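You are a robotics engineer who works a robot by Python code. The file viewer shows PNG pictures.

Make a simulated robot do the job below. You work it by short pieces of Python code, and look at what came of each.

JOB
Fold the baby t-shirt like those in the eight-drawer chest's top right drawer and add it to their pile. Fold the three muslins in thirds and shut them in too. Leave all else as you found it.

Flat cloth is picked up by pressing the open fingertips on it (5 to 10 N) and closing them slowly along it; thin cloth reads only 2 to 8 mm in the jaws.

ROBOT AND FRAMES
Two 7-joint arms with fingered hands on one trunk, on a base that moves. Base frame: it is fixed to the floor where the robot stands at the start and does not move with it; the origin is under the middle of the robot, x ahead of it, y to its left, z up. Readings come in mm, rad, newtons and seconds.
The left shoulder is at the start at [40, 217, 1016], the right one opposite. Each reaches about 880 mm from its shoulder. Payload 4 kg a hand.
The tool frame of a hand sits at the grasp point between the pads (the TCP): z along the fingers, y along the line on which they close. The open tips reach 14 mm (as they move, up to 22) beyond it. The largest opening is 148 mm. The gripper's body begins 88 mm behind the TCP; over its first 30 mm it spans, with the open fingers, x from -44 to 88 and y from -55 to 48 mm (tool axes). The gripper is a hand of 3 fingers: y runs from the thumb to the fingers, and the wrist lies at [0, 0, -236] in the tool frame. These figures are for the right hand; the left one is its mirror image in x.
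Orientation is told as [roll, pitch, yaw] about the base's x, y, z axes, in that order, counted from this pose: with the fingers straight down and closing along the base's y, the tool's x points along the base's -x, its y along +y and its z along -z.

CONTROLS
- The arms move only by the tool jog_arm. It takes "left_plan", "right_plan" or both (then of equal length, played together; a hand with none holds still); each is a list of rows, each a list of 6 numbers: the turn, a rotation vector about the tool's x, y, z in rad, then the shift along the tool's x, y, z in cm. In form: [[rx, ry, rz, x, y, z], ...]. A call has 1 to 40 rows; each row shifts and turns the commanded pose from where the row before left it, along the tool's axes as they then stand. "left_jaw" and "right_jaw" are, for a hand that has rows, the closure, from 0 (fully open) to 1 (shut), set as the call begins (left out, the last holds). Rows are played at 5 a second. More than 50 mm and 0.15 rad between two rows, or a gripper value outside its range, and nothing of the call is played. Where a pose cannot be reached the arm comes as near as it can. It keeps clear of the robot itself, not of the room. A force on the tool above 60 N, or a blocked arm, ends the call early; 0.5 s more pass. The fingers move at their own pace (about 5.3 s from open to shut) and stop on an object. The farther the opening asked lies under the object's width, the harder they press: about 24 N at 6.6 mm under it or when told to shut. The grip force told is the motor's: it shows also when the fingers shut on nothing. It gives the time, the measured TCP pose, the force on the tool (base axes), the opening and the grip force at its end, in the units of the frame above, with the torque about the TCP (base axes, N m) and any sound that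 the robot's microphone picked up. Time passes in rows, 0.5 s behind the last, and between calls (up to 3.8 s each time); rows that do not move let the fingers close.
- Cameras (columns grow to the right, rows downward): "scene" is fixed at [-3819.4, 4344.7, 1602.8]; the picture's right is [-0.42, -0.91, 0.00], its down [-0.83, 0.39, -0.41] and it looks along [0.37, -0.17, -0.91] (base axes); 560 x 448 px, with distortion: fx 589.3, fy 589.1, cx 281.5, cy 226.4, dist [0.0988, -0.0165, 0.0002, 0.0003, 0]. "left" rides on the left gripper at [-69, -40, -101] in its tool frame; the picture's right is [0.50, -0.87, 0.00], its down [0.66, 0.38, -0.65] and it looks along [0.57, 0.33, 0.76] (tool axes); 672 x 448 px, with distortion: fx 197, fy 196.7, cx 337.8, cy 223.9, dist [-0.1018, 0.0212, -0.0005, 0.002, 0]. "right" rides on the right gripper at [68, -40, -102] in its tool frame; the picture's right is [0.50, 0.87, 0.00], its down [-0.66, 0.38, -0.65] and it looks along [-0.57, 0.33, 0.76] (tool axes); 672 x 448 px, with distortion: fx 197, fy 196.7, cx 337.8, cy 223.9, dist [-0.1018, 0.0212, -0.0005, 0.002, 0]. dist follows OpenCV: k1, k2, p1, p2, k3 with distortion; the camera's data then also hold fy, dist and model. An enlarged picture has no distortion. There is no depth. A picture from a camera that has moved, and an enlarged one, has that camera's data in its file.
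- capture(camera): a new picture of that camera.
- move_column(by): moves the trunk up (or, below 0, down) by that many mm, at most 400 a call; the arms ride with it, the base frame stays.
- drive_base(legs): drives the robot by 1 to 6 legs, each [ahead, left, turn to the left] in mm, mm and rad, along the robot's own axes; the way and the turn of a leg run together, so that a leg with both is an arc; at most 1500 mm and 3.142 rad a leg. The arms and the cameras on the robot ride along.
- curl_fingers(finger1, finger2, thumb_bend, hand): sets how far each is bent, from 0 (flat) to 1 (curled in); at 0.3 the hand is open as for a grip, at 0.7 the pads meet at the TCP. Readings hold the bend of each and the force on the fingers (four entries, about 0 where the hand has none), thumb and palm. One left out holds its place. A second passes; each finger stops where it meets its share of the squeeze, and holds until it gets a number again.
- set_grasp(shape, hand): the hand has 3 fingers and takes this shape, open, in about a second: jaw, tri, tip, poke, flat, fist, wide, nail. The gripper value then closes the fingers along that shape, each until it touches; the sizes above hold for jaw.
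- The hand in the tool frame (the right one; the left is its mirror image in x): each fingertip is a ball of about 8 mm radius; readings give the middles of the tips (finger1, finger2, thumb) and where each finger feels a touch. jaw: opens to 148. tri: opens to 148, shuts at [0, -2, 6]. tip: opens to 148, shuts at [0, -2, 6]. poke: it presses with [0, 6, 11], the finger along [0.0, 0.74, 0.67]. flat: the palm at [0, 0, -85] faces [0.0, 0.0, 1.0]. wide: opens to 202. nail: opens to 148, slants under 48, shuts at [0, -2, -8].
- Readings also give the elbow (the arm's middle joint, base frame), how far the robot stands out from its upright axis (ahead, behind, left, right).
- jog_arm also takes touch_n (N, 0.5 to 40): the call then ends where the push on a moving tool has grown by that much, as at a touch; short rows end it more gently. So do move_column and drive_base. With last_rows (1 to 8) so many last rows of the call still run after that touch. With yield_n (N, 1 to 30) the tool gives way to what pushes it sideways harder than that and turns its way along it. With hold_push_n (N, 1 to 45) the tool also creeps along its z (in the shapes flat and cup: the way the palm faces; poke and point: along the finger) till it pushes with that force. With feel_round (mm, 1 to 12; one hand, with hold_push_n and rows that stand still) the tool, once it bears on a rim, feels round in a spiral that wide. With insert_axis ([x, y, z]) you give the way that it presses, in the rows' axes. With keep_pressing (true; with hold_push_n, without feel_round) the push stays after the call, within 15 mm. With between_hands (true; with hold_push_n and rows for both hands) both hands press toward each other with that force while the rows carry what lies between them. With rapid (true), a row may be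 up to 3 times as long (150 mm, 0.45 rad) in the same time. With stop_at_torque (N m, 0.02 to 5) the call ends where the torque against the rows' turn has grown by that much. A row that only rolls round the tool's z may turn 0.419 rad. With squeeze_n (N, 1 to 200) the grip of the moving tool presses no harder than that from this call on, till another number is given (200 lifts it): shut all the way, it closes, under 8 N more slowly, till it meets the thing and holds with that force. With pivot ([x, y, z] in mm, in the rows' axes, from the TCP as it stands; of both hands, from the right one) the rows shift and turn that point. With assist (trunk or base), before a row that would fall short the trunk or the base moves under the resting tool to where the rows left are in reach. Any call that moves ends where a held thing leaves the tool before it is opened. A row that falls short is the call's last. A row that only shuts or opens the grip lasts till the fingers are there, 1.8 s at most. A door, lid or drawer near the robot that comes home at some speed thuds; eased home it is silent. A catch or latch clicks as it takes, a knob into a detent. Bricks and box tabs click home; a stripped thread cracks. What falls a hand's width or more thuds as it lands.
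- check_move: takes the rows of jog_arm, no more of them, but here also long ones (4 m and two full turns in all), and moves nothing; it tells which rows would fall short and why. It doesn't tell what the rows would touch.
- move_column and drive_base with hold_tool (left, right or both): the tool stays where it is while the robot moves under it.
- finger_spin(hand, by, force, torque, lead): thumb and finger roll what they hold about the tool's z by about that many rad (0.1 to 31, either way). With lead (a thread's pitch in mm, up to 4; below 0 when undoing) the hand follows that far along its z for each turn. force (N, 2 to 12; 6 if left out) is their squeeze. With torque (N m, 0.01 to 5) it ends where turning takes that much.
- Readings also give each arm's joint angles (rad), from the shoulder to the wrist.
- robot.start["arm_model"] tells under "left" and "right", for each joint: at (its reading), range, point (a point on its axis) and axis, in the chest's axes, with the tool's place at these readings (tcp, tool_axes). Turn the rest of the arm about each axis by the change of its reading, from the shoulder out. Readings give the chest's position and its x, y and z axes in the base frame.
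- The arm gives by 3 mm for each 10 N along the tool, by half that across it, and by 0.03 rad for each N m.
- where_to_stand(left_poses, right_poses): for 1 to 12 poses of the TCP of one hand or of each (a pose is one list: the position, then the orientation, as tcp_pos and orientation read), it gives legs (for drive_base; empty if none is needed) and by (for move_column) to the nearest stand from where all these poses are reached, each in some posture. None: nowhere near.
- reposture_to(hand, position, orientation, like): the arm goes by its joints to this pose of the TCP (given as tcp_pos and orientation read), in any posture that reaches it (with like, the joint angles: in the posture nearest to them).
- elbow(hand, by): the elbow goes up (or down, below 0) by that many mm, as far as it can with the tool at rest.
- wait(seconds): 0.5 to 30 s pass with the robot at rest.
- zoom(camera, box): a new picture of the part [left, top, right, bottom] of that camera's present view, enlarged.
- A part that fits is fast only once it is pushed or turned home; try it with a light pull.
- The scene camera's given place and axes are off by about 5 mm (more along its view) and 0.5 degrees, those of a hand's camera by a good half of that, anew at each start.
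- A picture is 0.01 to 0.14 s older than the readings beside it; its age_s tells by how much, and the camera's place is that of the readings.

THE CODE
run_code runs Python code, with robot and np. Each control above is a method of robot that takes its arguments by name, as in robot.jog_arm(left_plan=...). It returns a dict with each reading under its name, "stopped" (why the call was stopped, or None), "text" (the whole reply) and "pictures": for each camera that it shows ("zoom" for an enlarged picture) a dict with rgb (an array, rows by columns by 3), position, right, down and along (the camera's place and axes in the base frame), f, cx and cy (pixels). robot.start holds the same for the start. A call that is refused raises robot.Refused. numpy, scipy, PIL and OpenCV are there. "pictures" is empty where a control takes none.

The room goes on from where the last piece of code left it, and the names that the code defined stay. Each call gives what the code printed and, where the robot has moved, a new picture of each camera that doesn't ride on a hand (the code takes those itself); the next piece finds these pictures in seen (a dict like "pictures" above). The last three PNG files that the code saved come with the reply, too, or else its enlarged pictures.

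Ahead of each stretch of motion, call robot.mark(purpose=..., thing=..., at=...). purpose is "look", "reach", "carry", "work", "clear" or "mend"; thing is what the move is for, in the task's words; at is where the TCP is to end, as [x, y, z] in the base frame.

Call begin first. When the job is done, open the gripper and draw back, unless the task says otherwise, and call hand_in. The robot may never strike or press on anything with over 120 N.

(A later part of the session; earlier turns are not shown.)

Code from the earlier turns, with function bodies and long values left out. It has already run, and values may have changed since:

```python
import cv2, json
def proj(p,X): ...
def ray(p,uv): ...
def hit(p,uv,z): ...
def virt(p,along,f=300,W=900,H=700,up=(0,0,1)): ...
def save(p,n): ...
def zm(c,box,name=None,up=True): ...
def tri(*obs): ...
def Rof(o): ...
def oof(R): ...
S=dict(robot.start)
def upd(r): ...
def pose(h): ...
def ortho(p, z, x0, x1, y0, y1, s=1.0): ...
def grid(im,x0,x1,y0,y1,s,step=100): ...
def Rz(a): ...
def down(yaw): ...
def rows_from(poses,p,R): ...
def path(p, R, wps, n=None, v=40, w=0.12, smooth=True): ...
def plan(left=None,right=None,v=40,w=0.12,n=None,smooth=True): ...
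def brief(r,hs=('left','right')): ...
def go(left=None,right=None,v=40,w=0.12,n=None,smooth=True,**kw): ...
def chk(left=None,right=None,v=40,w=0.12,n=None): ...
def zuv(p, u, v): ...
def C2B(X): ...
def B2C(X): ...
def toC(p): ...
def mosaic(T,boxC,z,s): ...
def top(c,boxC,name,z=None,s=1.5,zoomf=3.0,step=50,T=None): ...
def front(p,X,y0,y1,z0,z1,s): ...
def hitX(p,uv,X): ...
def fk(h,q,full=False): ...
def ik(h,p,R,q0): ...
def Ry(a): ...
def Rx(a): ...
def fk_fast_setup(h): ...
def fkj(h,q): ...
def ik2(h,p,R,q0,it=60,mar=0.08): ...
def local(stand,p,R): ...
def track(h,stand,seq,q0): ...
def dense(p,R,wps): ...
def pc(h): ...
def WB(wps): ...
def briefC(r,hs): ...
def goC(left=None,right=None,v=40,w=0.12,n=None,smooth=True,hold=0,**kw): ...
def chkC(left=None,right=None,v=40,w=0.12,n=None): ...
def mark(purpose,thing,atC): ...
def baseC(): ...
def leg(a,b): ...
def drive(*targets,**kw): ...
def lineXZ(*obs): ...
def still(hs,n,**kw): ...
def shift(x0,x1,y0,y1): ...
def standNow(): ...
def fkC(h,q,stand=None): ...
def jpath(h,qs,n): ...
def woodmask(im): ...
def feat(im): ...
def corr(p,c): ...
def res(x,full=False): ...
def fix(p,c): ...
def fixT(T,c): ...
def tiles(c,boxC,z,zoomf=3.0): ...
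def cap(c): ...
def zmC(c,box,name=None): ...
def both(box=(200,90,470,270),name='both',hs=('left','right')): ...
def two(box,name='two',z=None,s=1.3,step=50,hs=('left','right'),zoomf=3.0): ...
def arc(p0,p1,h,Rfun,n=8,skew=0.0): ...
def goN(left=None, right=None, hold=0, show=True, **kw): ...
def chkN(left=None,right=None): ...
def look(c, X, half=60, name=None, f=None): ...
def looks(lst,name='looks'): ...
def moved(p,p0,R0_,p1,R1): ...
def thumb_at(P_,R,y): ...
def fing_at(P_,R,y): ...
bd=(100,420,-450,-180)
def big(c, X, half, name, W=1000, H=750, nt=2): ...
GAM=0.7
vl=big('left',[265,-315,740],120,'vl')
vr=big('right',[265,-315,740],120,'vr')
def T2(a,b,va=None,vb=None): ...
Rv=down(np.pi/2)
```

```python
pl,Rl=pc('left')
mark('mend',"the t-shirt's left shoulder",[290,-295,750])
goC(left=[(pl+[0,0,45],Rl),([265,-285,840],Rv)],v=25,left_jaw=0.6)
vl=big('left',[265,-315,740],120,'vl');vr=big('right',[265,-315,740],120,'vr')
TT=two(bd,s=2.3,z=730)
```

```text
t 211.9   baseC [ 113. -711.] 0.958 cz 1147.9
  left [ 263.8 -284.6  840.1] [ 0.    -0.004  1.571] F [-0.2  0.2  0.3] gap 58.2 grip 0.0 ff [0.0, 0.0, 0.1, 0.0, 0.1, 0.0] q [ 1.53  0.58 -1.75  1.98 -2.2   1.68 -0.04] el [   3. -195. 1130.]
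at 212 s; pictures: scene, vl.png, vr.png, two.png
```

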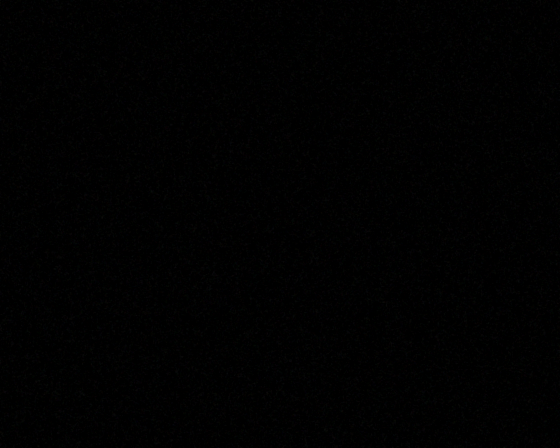

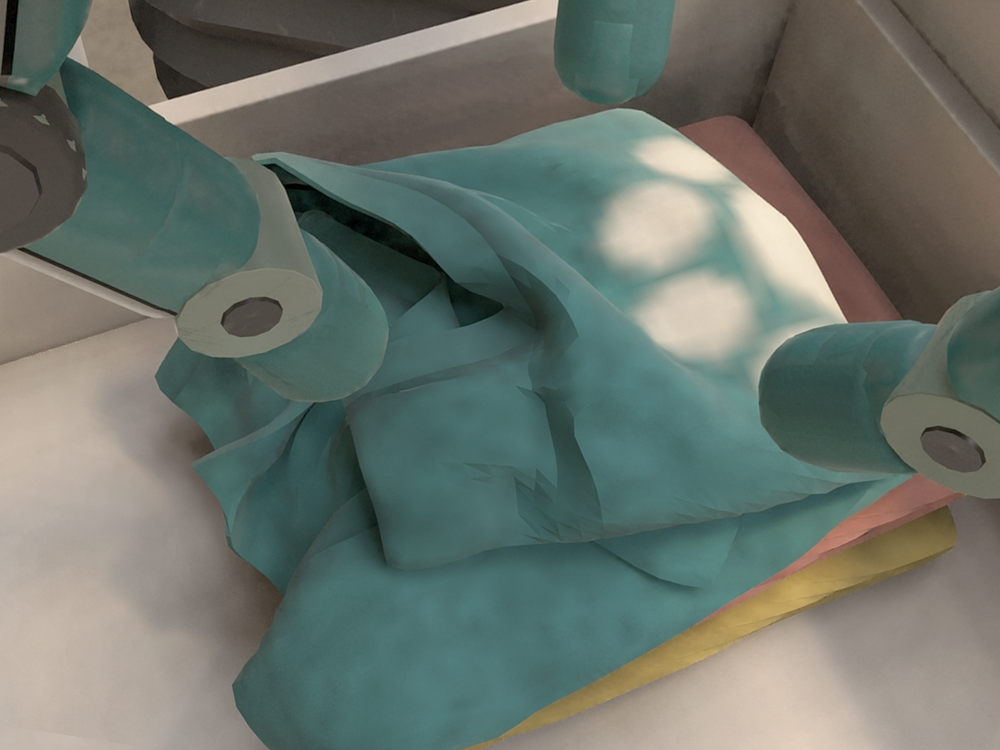

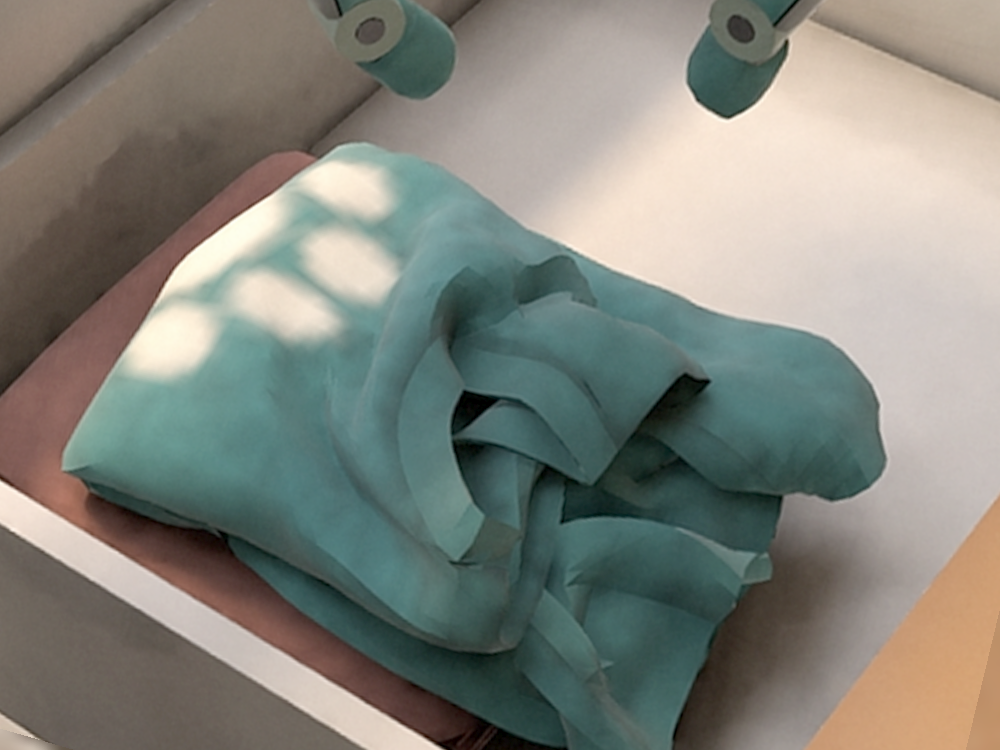

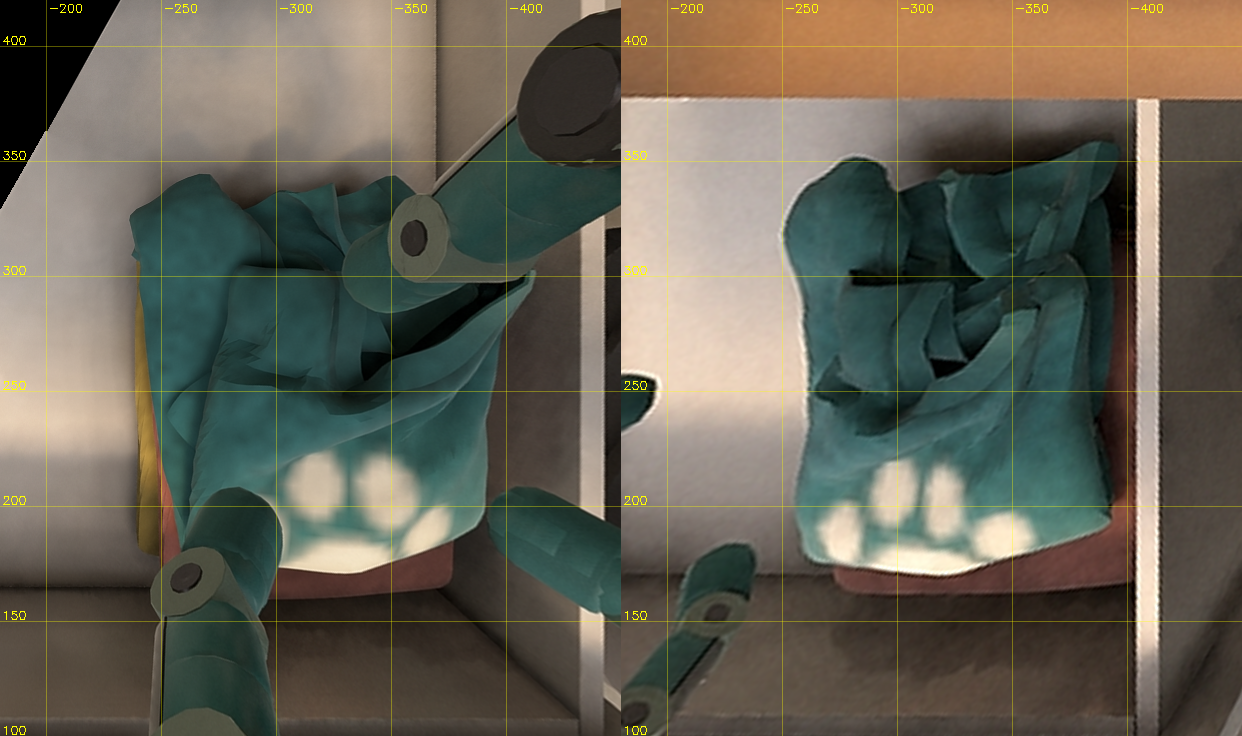

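```python
print('left shoulder',T2((388,565),(708,380)),'left tip',T2((345,403),(590,483)),'mid',T2((450,450),(600,370)))
goC(left=[([284,-298,785],Rv)],n=8,left_jaw=0.93)
goC(left=[([284,-298,742],Rv)],v=12)
o=looks([('left',[285,-300,735],90),('right',[270,-310,735],110)],'l1')
goC(left=[([308,-270,740],Rv)],v=7)
o=looks([('left',[290,-290,730],90),('right',[270,-310,735],110)],'l2')
```

```text
left shoulder (array([ 304., -283.,  734.]), 0.5) left tip (array([ 300., -326.,  734.]), 1.5) mid (array([ 284., -300.,  741.]), 0.5)
t 213.8   baseC [ 113. -711.] 0.958 cz 1147.9
  left [ 284.5 -298.7  785.4] [-0.003  0.004  1.571] F [-0.1  0.4  0.3] gap 9.6 grip 0.1 ff [0.1, 0.0, 0.0, 0.0, 0.1, 0.0] q [ 1.42  0.5  -1.78  1.9  -2.28  1.6   0.01] el [  28. -202. 1091.]
t 215.2   baseC [ 113. -711.] 0.958 cz 1147.9
  left [ 284.1 -297.2  742. ] [-0.003  0.004  1.571] F [0.9 0.3 1.4] gap 9.6 grip 0.0 ff [0.0, 0.0, 0.0, 0.1, 0.0, 0.1] q [ 1.34  0.48 -1.81  1.83 -2.33  1.54  0.01] el [  29. -208. 1064.]
t 217.2   baseC [ 113. -711.] 0.958 cz 1147.9
  left [ 308.2 -270.9  740.4] [ 0.005 -0.002  1.571] F [-0.1 -0.2  0.5] gap 9.9 grip 0.0 ff [0.0, 0.1, 0.1, 0.0, 0.1, 0.0] q [ 1.35  0.44 -1.8   1.68 -2.27  1.52 -0.1 ] el [  48. -212. 1066.]
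at 218 s; pictures: scene, l1.png, l2.png
```

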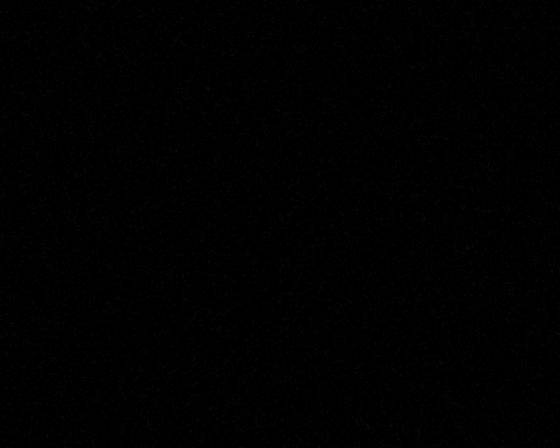

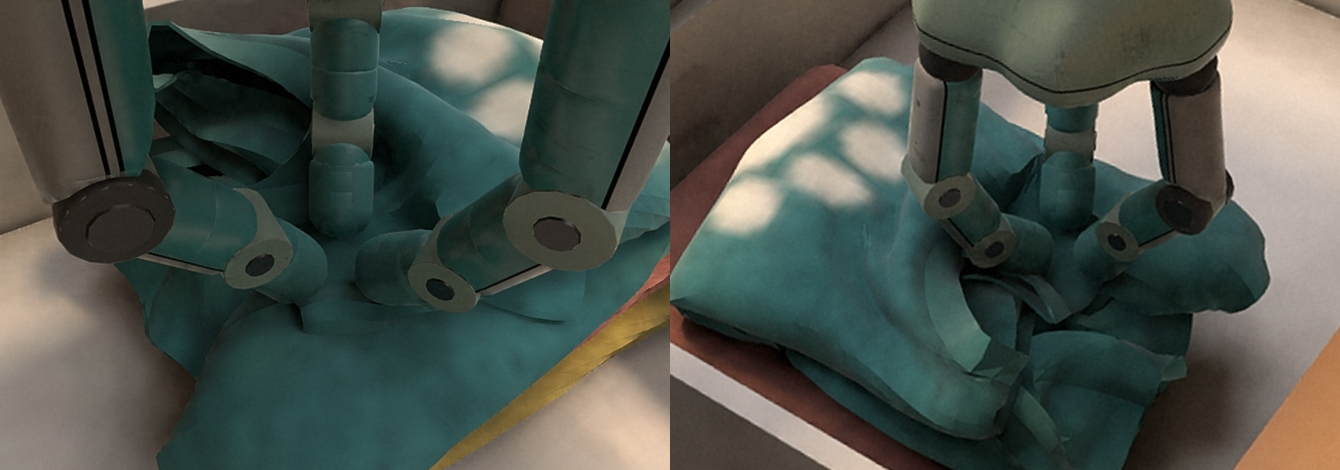

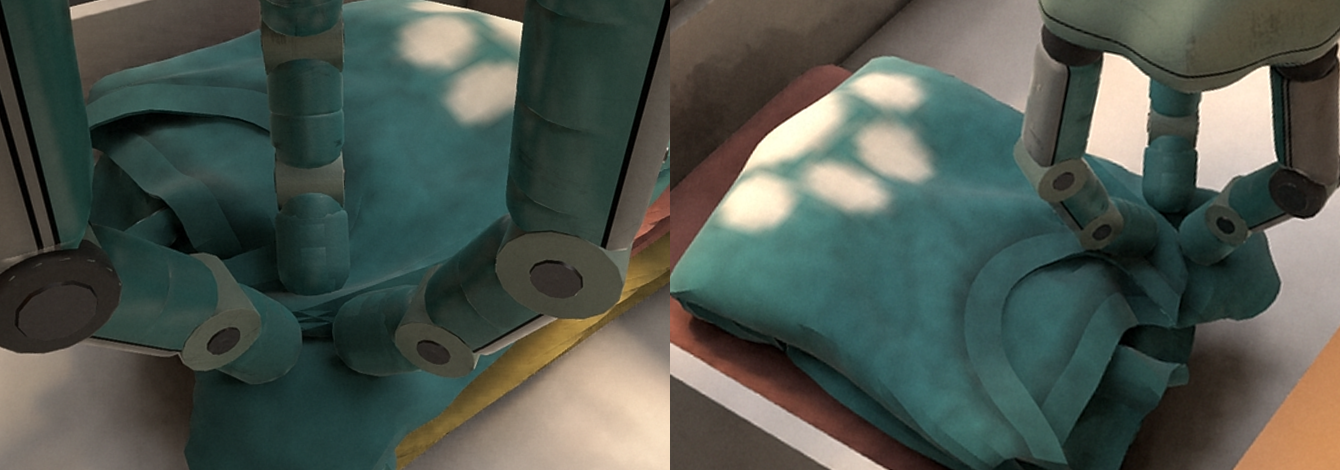

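```python
pl,Rl=pc('left')
goC(left=[(pl+[0,0,45],Rl),([265,-280,870],Rv)],v=25,left_jaw=0.4)
vl=big('left',[265,-315,735],130,'vl');vr=big('right',[265,-315,735],130,'vr')
TT=two(bd,s=2.3,z=730)
```

```text
t 219.6   baseC [ 113. -711.] 0.958 cz 1147.9
  left [ 264.3 -279.6  869.3] [ 0.004 -0.002  1.571] F [ 0.2 -0.2  0.2] gap 88.0 grip 0.0 ff [0.1, 0.0, 0.0, 0.0, 0.1, 0.1] q [ 1.59  0.58 -1.74  1.98 -2.14  1.71 -0.08] el [ 1.00e+00 -1.94e+02  1.15e+03]
at 220 s; pictures: scene, vl.png, vr.png, two.png
```

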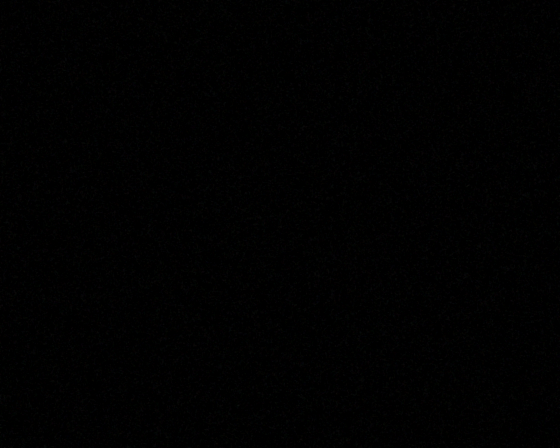

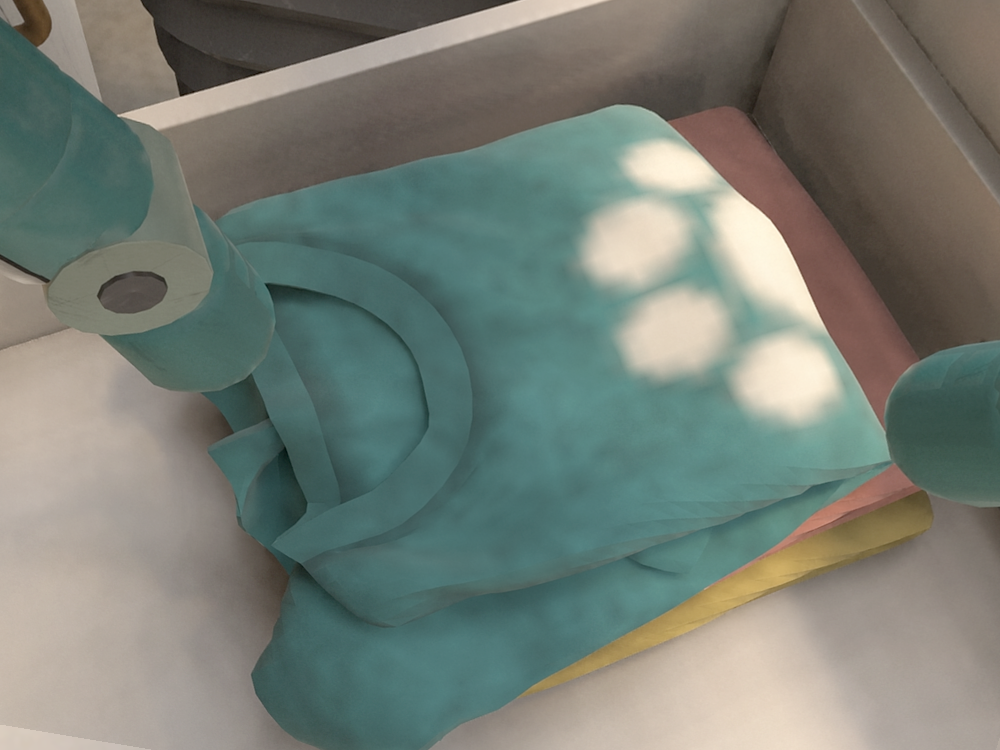

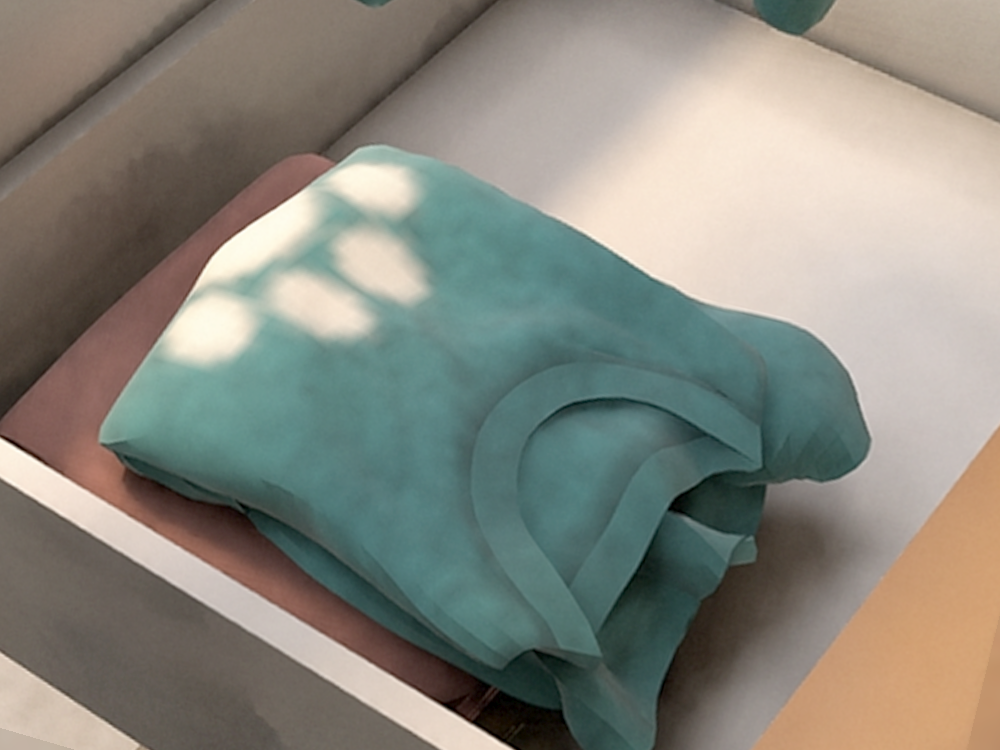

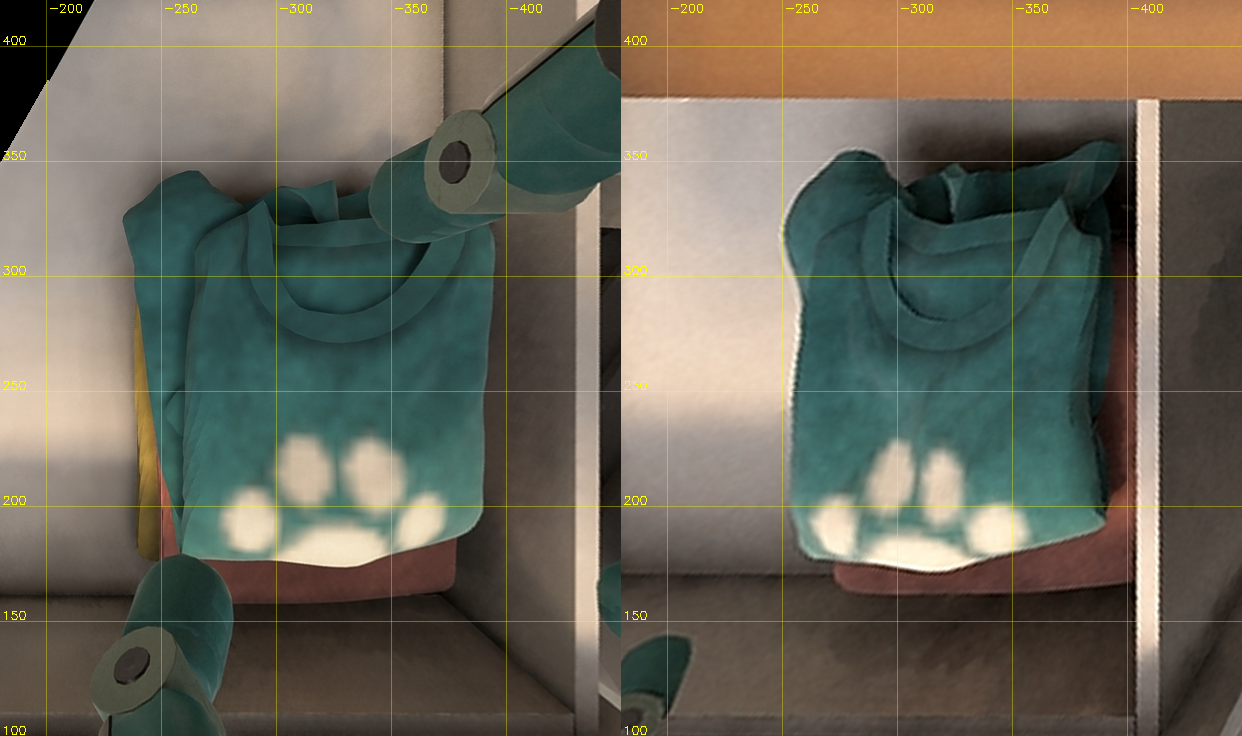

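```python
print('toes',T2((635,243),(320,303)),T2((672,335),(380,265)),T2((787,378),(375,190)),'neck',T2((428,425),(575,400)),'tip',T2((275,543),(760,468)))
mark('work',"the t-shirt (square it on the pile)",[195,-323,735])
goC(left=[([228,-322,790],Rv),([228,-322,745],Rv)],v=25,left_jaw=0.45)
still(['left'],8,hold_push_n=5)
pl,Rl=pc('left')
o=looks([('left',[250,-310,725],110),('right',[250,-320,725],130)],'l1')
goC(left=[(pl+[-12,-1,0],Rl)],v=4,smooth=False)
o=looks([('left',[250,-310,725],110),('right',[250,-320,725],130)],'l2')
```

```text
toes (array([ 220., -332.,  749.]), 0.5) (array([ 220., -307.,  742.]), 0.6) (array([ 200., -285.,  743.]), 0.6) neck (array([ 286., -310.,  733.]), 1.0) tip (array([ 333., -296.,  726.]), 0.2)
t 221.5   baseC [ 113. -711.] 0.958 cz 1147.9
  left [ 228.7 -322.2  744.8] [-0.004  0.004  1.571] F [0.4 0.1 0.8] gap 80.3 grip 0.1 ff [0.1, 0.0, 0.0, 0.0, 0.0, 0.0] q [ 1.33  0.6  -1.85  2.06 -2.41  1.56  0.12] el [ -13. -202. 1064.]
t 223.7   baseC [ 113. -711.] 0.958 cz 1147.9
  left [ 228.9 -322.9  739. ] [-0.002  0.004  1.571] F [0.6 0.  3.4] gap 81.9 grip 0.0 ff [0.1, 0.0, 0.0, 0.0, 0.0, 0.0] q [ 1.32  0.6  -1.85  2.05 -2.42  1.55  0.12] el [ -12. -203. 1060.]
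  >> left_mean force: [0.39, 0.44, 1.77]
  >> right_mean force: [0.26, -0.11, 0.77]
t 225.6   baseC [ 113. -711.] 0.958 cz 1147.9
  left [ 216.7 -323.3  739.1] [-0.004  0.002  1.571] F [1.5 0.6 1.6] gap 82.6 grip 0.0 ff [0.0, 0.0, 0.1, 0.0, 0.0, 0.0] q [ 1.31  0.63 -1.86  2.08 -2.44  1.55  0.13] el [ -23. -203. 1061.]
at 226 s; pictures: scene, l1.png, l2.png
```

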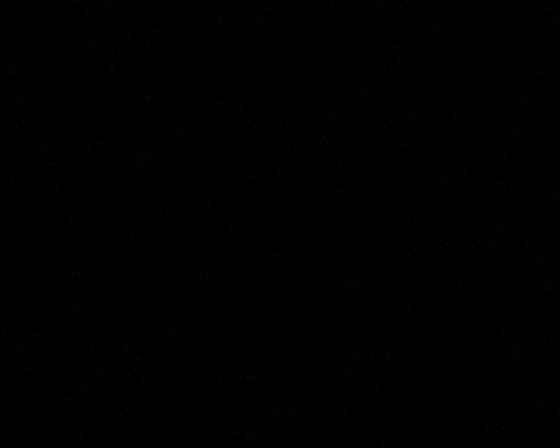

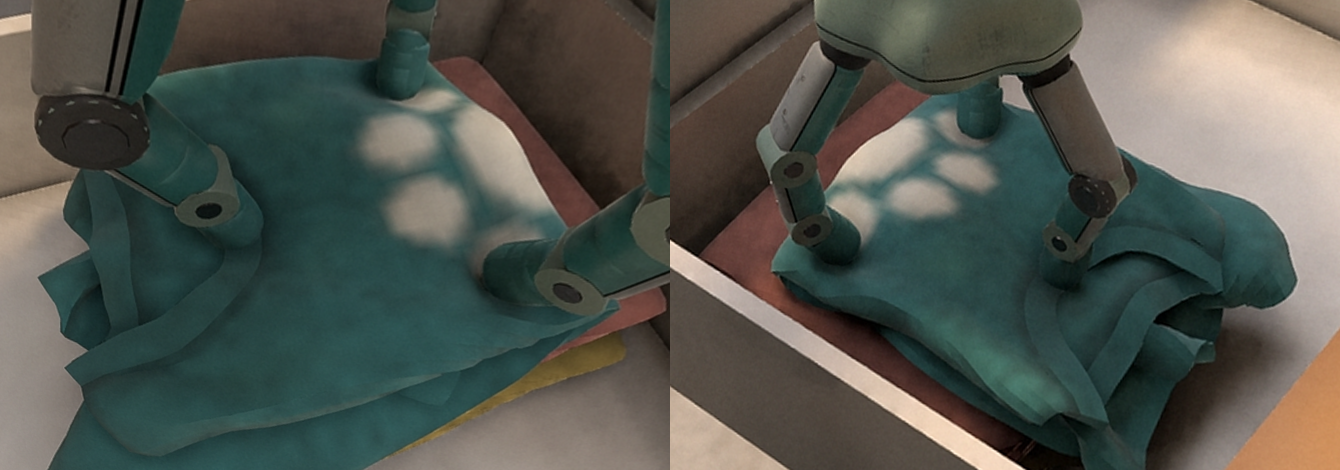

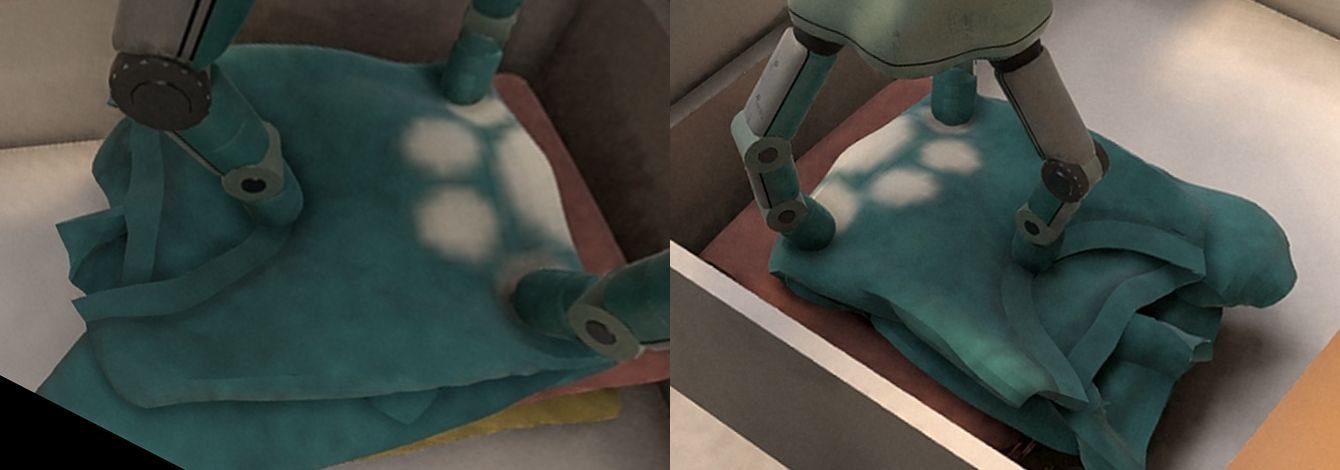

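```python
pl,Rl=pc('left')
goC(left=[(pl+[19,1,0],Rl)],v=5,smooth=False)
pl,Rl=pc('left')
Rp=down(np.pi/2)@Rx(np.radians(-12))
mark('reach',"the t-shirt's fold",[185,-323,730])
goC(left=[(pl+[0,0,40],Rl),([190,-318,805],Rp)],v=20,left_jaw=0.62)
vl=big('left',[220,-320,730],110,'vl');vr=big('right',[240,-320,730],130,'vr')
TT=two(bd,s=2.3,z=722)
```

```text
t 227.8   baseC [ 113. -711.] 0.958 cz 1147.9
  left [ 235.2 -322.6  738.8] [-0.002  0.004  1.571] F [-1.   0.3  1.1] gap 81.6 grip 0.1 ff [0.0, 0.1, 0.1, 0.0, 0.0, 0.0] q [ 1.32  0.58 -1.84  2.03 -2.42  1.55  0.12] el [  -6. -203. 1060.]
t 229.7   baseC [ 113. -711.] 0.958 cz 1147.9
  left [ 190.2 -318.   804.7] [ 0.206 -0.002  1.571] F [0.2 0.9 0.3] gap 56.3 grip 0.0 ff [0.0, 0.0, 0.0, 0.1, 0.1, 0.1] q [ 1.5   0.58 -1.88  2.1  -2.24  1.78  0.03] el [   0. -195. 1118.]
at 230 s; pictures: scene, vl.png, vr.png, two.png
```

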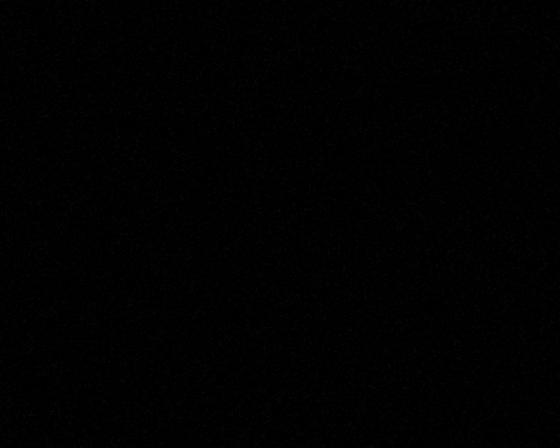

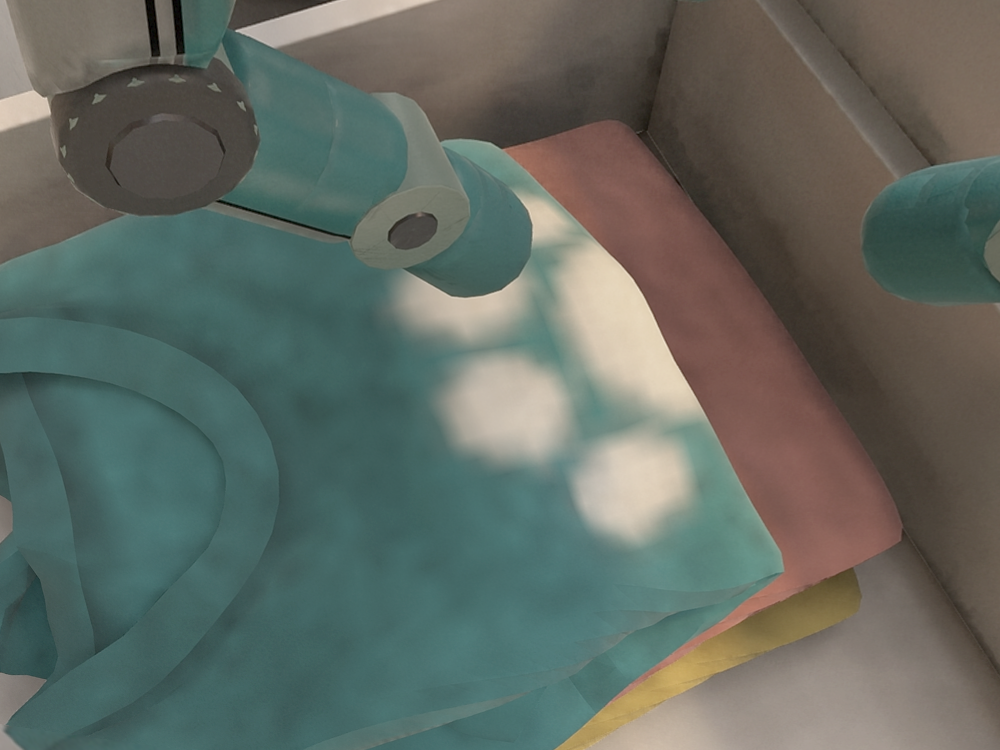

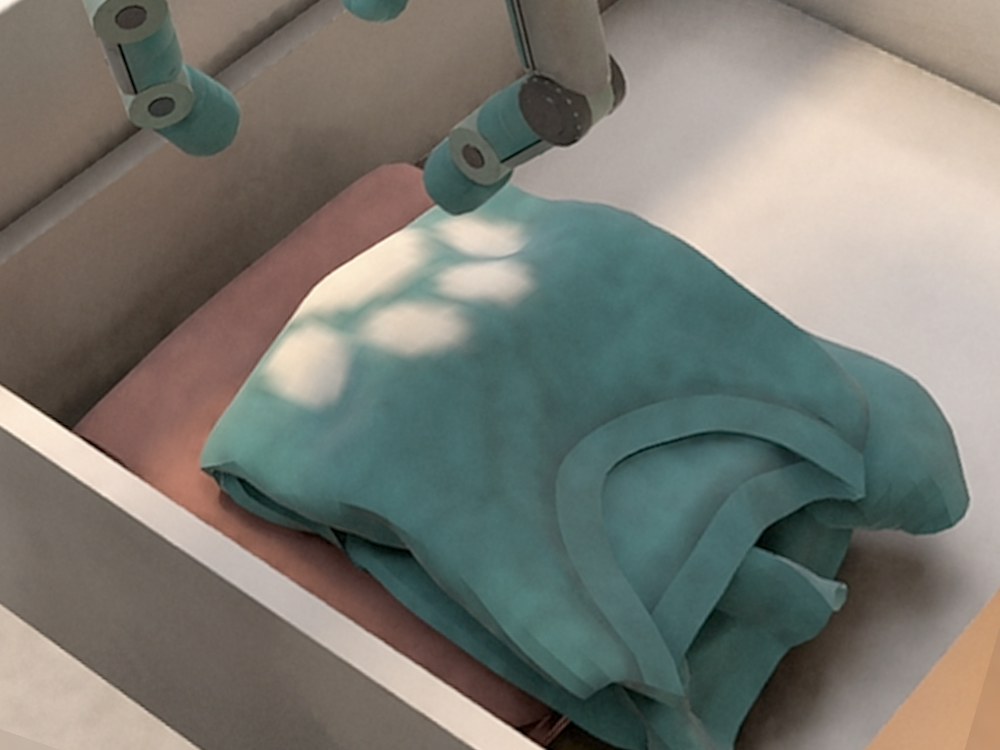

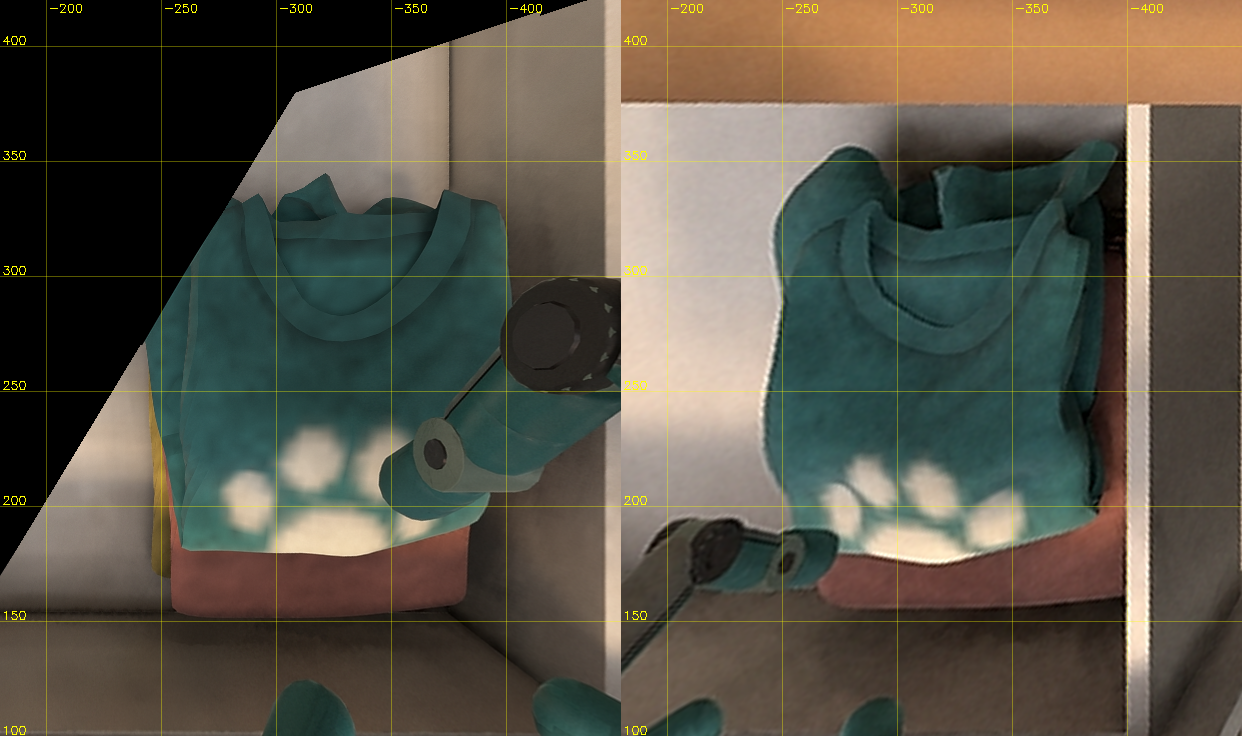

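```python
r=upd(robot.curl_fingers(finger1=0.66,finger2=0.66,thumb_bend=0.55,hand='left'))
Rp=down(np.pi/2+0.08)@Rx(np.radians(7))
goC(left=[([179,-330,770],Rp),([178,-330,735],Rp)],v=15)
still(['left'],6,hold_push_n=7)
pl,Rl=pc('left');print([np.round(pl+Rl@np.array(t)) for t in S['left_fingertips']])
o=looks([('left',[190,-325,725],70),('right',[200,-325,725],100)],'l1')
```

```text
t 232.6   baseC [ 113. -711.] 0.958 cz 1147.9
  left [ 178.  -329.3  734.7] [-0.124 -0.005  1.648] F [0.6 0.2 1.2] gap 30.7 grip 0.0 ff [0.0, 0.1, 0.1, 0.1, 0.1, 0.0] q [ 1.24  0.8  -1.85  2.25 -2.61  1.47  0.27] el [ -89. -208. 1050.]
t 234.2   baseC [ 113. -711.] 0.958 cz 1147.9
  left [ 178.4 -329.3  730.2] [-0.127 -0.003  1.648] F [0.3 0.  3.8] gap 30.4 grip 0.0 ff [0.0, 0.0, 0.0, 0.1, 0.0, 0.0] q [ 1.22  0.8  -1.85  2.24 -2.62  1.46  0.27] el [ -90. -209. 1047.]
  >> left_mean force: [0.25, 0.24, 2.02]
  >> right_mean force: [0.39, 0.08, 0.23]
[array([ 170., -317.,  723.]), array([ 172., -342.,  723.]), array([ 215., -327.,  729.])]
at 234 s; pictures: scene, l1.png
```

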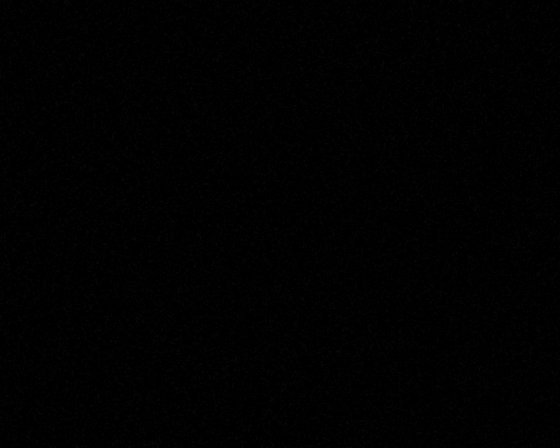

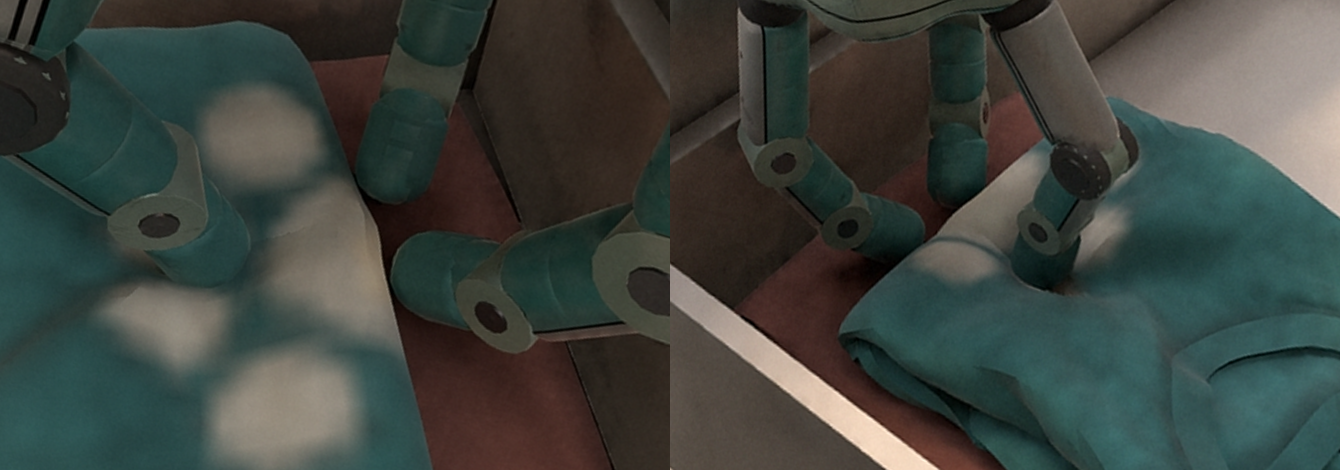

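```python
still(['left'],6,hold_push_n=10)
r=upd(robot.curl_fingers(thumb_bend=0.67,hand='left'));briefC(r,['left']);print(S['left_fingertips'])
o=looks([('left',[190,-325,725],70),('right',[230,-325,725],130)],'l1')
pl,Rl=pc('left')
mark('work',"the t-shirt (square it on the pile)",[146,-328,735])
goC(left=[(pl+[-2,0,12],down(np.pi/2+0.05)),(pl+[-15,1,14],down(np.pi/2+0.03)@Rx(np.radians(-10)))],v=5,w=0.05)
o=looks([('left',[190,-325,725],70),('right',[230,-325,725],130)],'l2')
```

```text
t 235.9   baseC [ 113. -711.] 0.958 cz 1148.0
  left [ 179.5 -329.5  728.1] [-0.133 -0.005  1.648] F [-0.5  0.4  7.6] gap 29.8 grip 0.1 ff [0.3, 0.1, 0.0, 0.0, 0.0, 0.0] q [ 1.22  0.8  -1.85  2.24 -2.62  1.46  0.27] el [ -90. -209. 1045.]
  >> left_mean force: [-0.28, 0.08, 7.13]
  >> left_touch: [[-9.8, 10.5, 15.4], -, -]
  >> right_mean force: [0.42, 0.08, 0.25]
t 237.0   baseC [ 114. -711.] 0.958 cz 1148.0
  left [ 183.4 -329.   731.6] [-0.145 -0.007  1.646] F [ 4.8  0.8 15.5] gap 16.0 grip 0.1 ff [0.1, 0.0, 0.0, 0.0, 0.0, 0.0] q [ 1.22  0.8  -1.84  2.24 -2.62  1.45  0.27] el [ -90. -209. 1046.]
  >> left_mean force: [2.2, 1.17, 12.6]
  >> right_mean force: [0.47, 0.1, 0.21]
[[-14.4, 8.3, 5.9], [12.6, 7.9, 6.1], [0.0, -20.4, 7.7]]
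t 239.2   baseC [ 113. -711.] 0.958 cz 1147.9
  left [ 164.3 -328.4  738.9] [0.197 0.004 1.604] F [0.8 1.1 0.4] gap 10.9 grip 0.0 ff [0.0, 0.0, 0.0, 0.0, 0.0, 0.0] q [ 1.35  0.62 -1.93  2.1  -2.39  1.7   0.11] el [ -20. -200. 1070.]
at 239 s; pictures: scene, l1.png, l2.png
```

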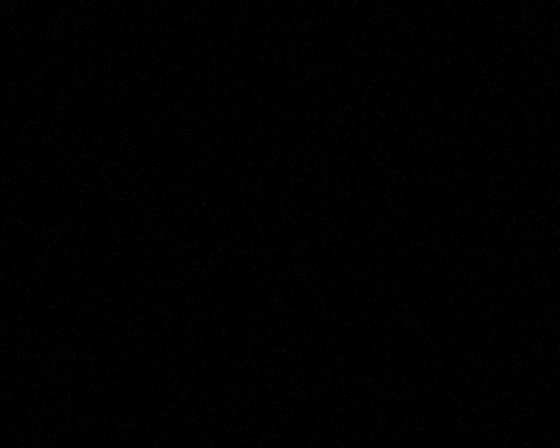

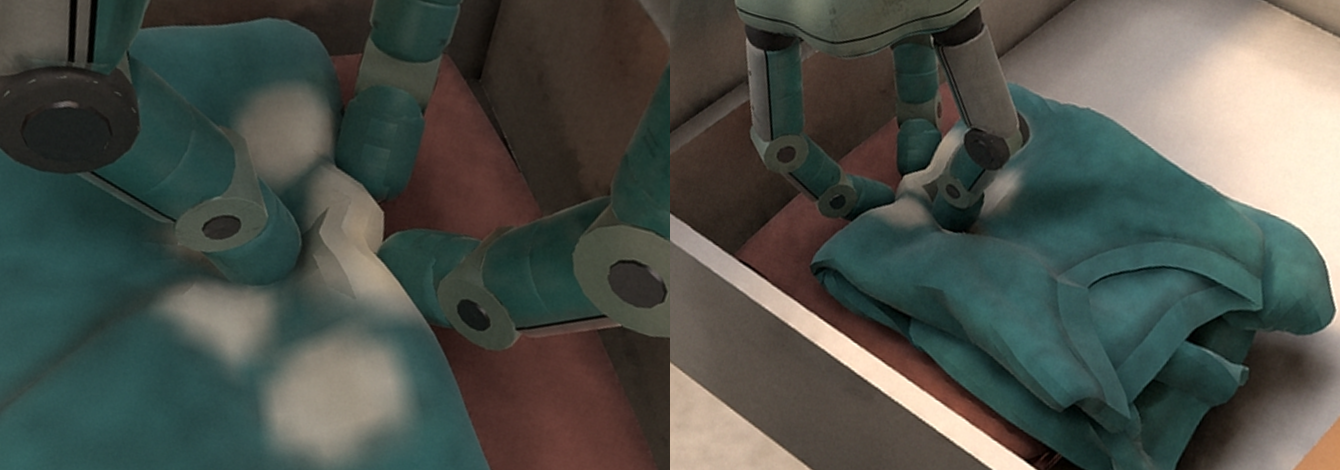

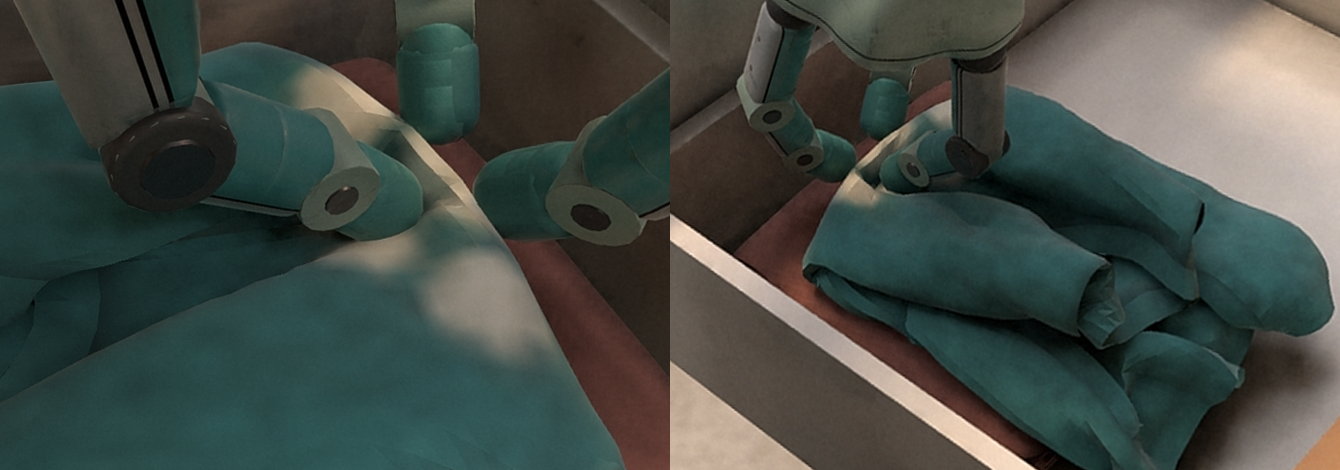

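```python
still(['left'],4,left_jaw=1.0,squeeze_n=10)
pl,Rl=pc('left')
Rq=down(np.pi/2)@Rx(np.radians(-22))
goC(left=[([152,-326,762],Rq)],v=6,w=0.05)
o=looks([('left',[200,-325,735],110),('right',[230,-325,730],140)],'l1')
TT=two(bd,s=2.3,z=715)
```

```text
t 241.2   baseC [ 113. -711.] 0.958 cz 1147.9
  left [ 164.2 -328.4  738.9] [0.197 0.002 1.604] F [0.7 0.8 0.2] gap 0.0 grip 10.3 ff [0.0, 0.0, 0.0, 0.0, 0.1, 0.0] q [ 1.35  0.62 -1.93  2.1  -2.39  1.7   0.11] el [ -20. -200. 1069.]
  >> left_mean force: [0.37, 1.32, 0.39]
  >> right_mean force: [0.33, 0.41, 0.12]
t 242.7   baseC [ 113. -711.] 0.958 cz 1147.9
  left [ 152.4 -326.6  761.8] [0.379 0.002 1.569] F [1.  1.  0.2] gap 0.0 grip 10.1 ff [0.1, 0.0, 0.1, 0.0, 0.1, 0.0] q [ 1.43  0.53 -1.98  2.04 -2.27  1.84  0.01] el [  14. -200. 1091.]
at 243 s; pictures: scene, l1.png, two.png
```

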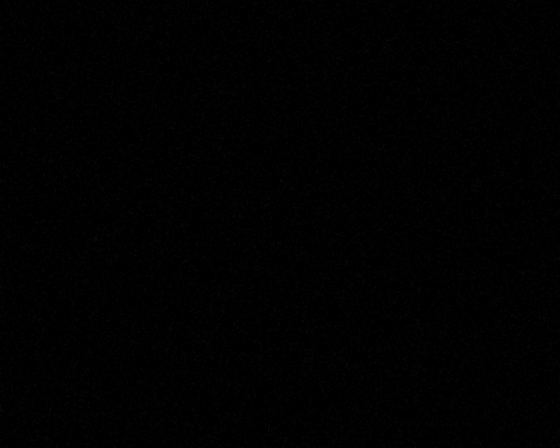

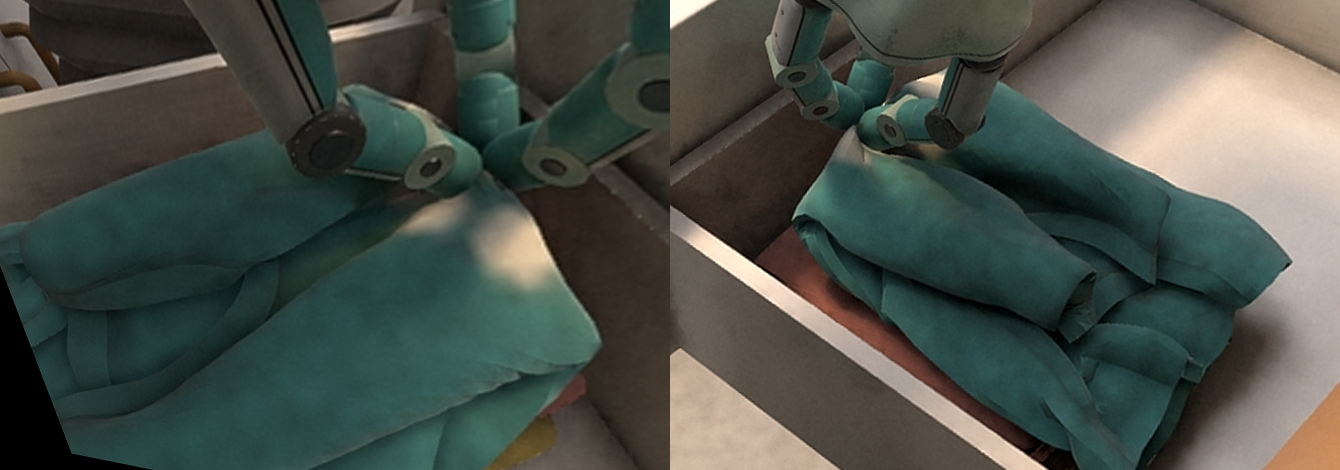

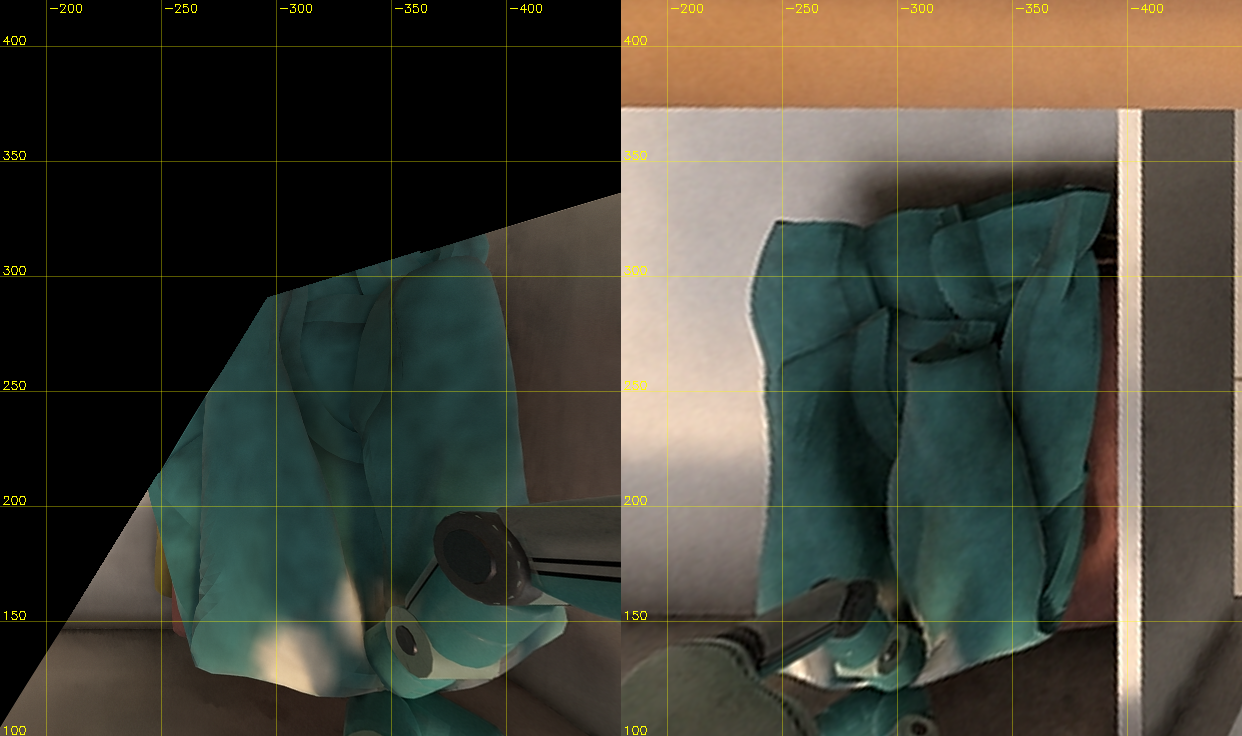

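```python
goC(left=[([143,-325,766],Rq),([156,-325,738],down(np.pi/2)@Rx(np.radians(-16)))],v=7,w=0.05)
mark('clear',"the t-shirt's fold",[250,-300,850])
pl,Rl=pc('left')
goC(left=[(pl+[10,0,12],Rl)],n=6,smooth=False,left_jaw=0.75,squeeze_n=200)
goC(left=[(pl+[18,0,55],Rl),([245,-290,860],Rv)],v=25,left_jaw=0.45)
vl=big('left',[235,-320,735],130,'vl');vr=big('right',[235,-320,735],130,'vr')
TT=two(bd,s=2.3,z=728)
```

```text
t 244.6   baseC [ 113. -711.] 0.958 cz 1147.9
  left [ 154.5 -324.6  738.7] [0.285 0.003 1.569] F [-0.3  0.7  1.7] gap 0.0 grip 9.5 ff [0.0, 0.1, 0.0, 0.0, 0.0, 0.0] q [ 1.38  0.58 -1.97  2.06 -2.35  1.74  0.04] el [  -6. -200. 1075.]
t 246.3   baseC [ 113. -711.] 0.958 cz 1147.9
  left [ 165.6 -324.3  750.4] [0.285 0.003 1.569] F [0.2 0.8 0.6] gap 38.7 grip 0.0 ff [0.0, 0.0, 0.0, 0.1, 0.0, 0.0] q [ 1.4   0.56 -1.95  2.05 -2.32  1.76  0.04] el [   3. -200. 1082.]
t 248.1   baseC [ 113. -711.] 0.958 cz 1147.9
  left [ 244.1 -290.2  861.2] [-0.003 -0.004  1.574] F [-0.2  0.4 -0.1] gap 81.0 grip 0.1 ff [0.1, 0.1, 0.0, 0.1, 0.0, 0.0] q [ 1.56  0.63 -1.73  2.07 -2.19  1.71 -0.03] el [ -17. -192. 1141.]
at 248 s; pictures: scene, vl.png, vr.png, two.png
```

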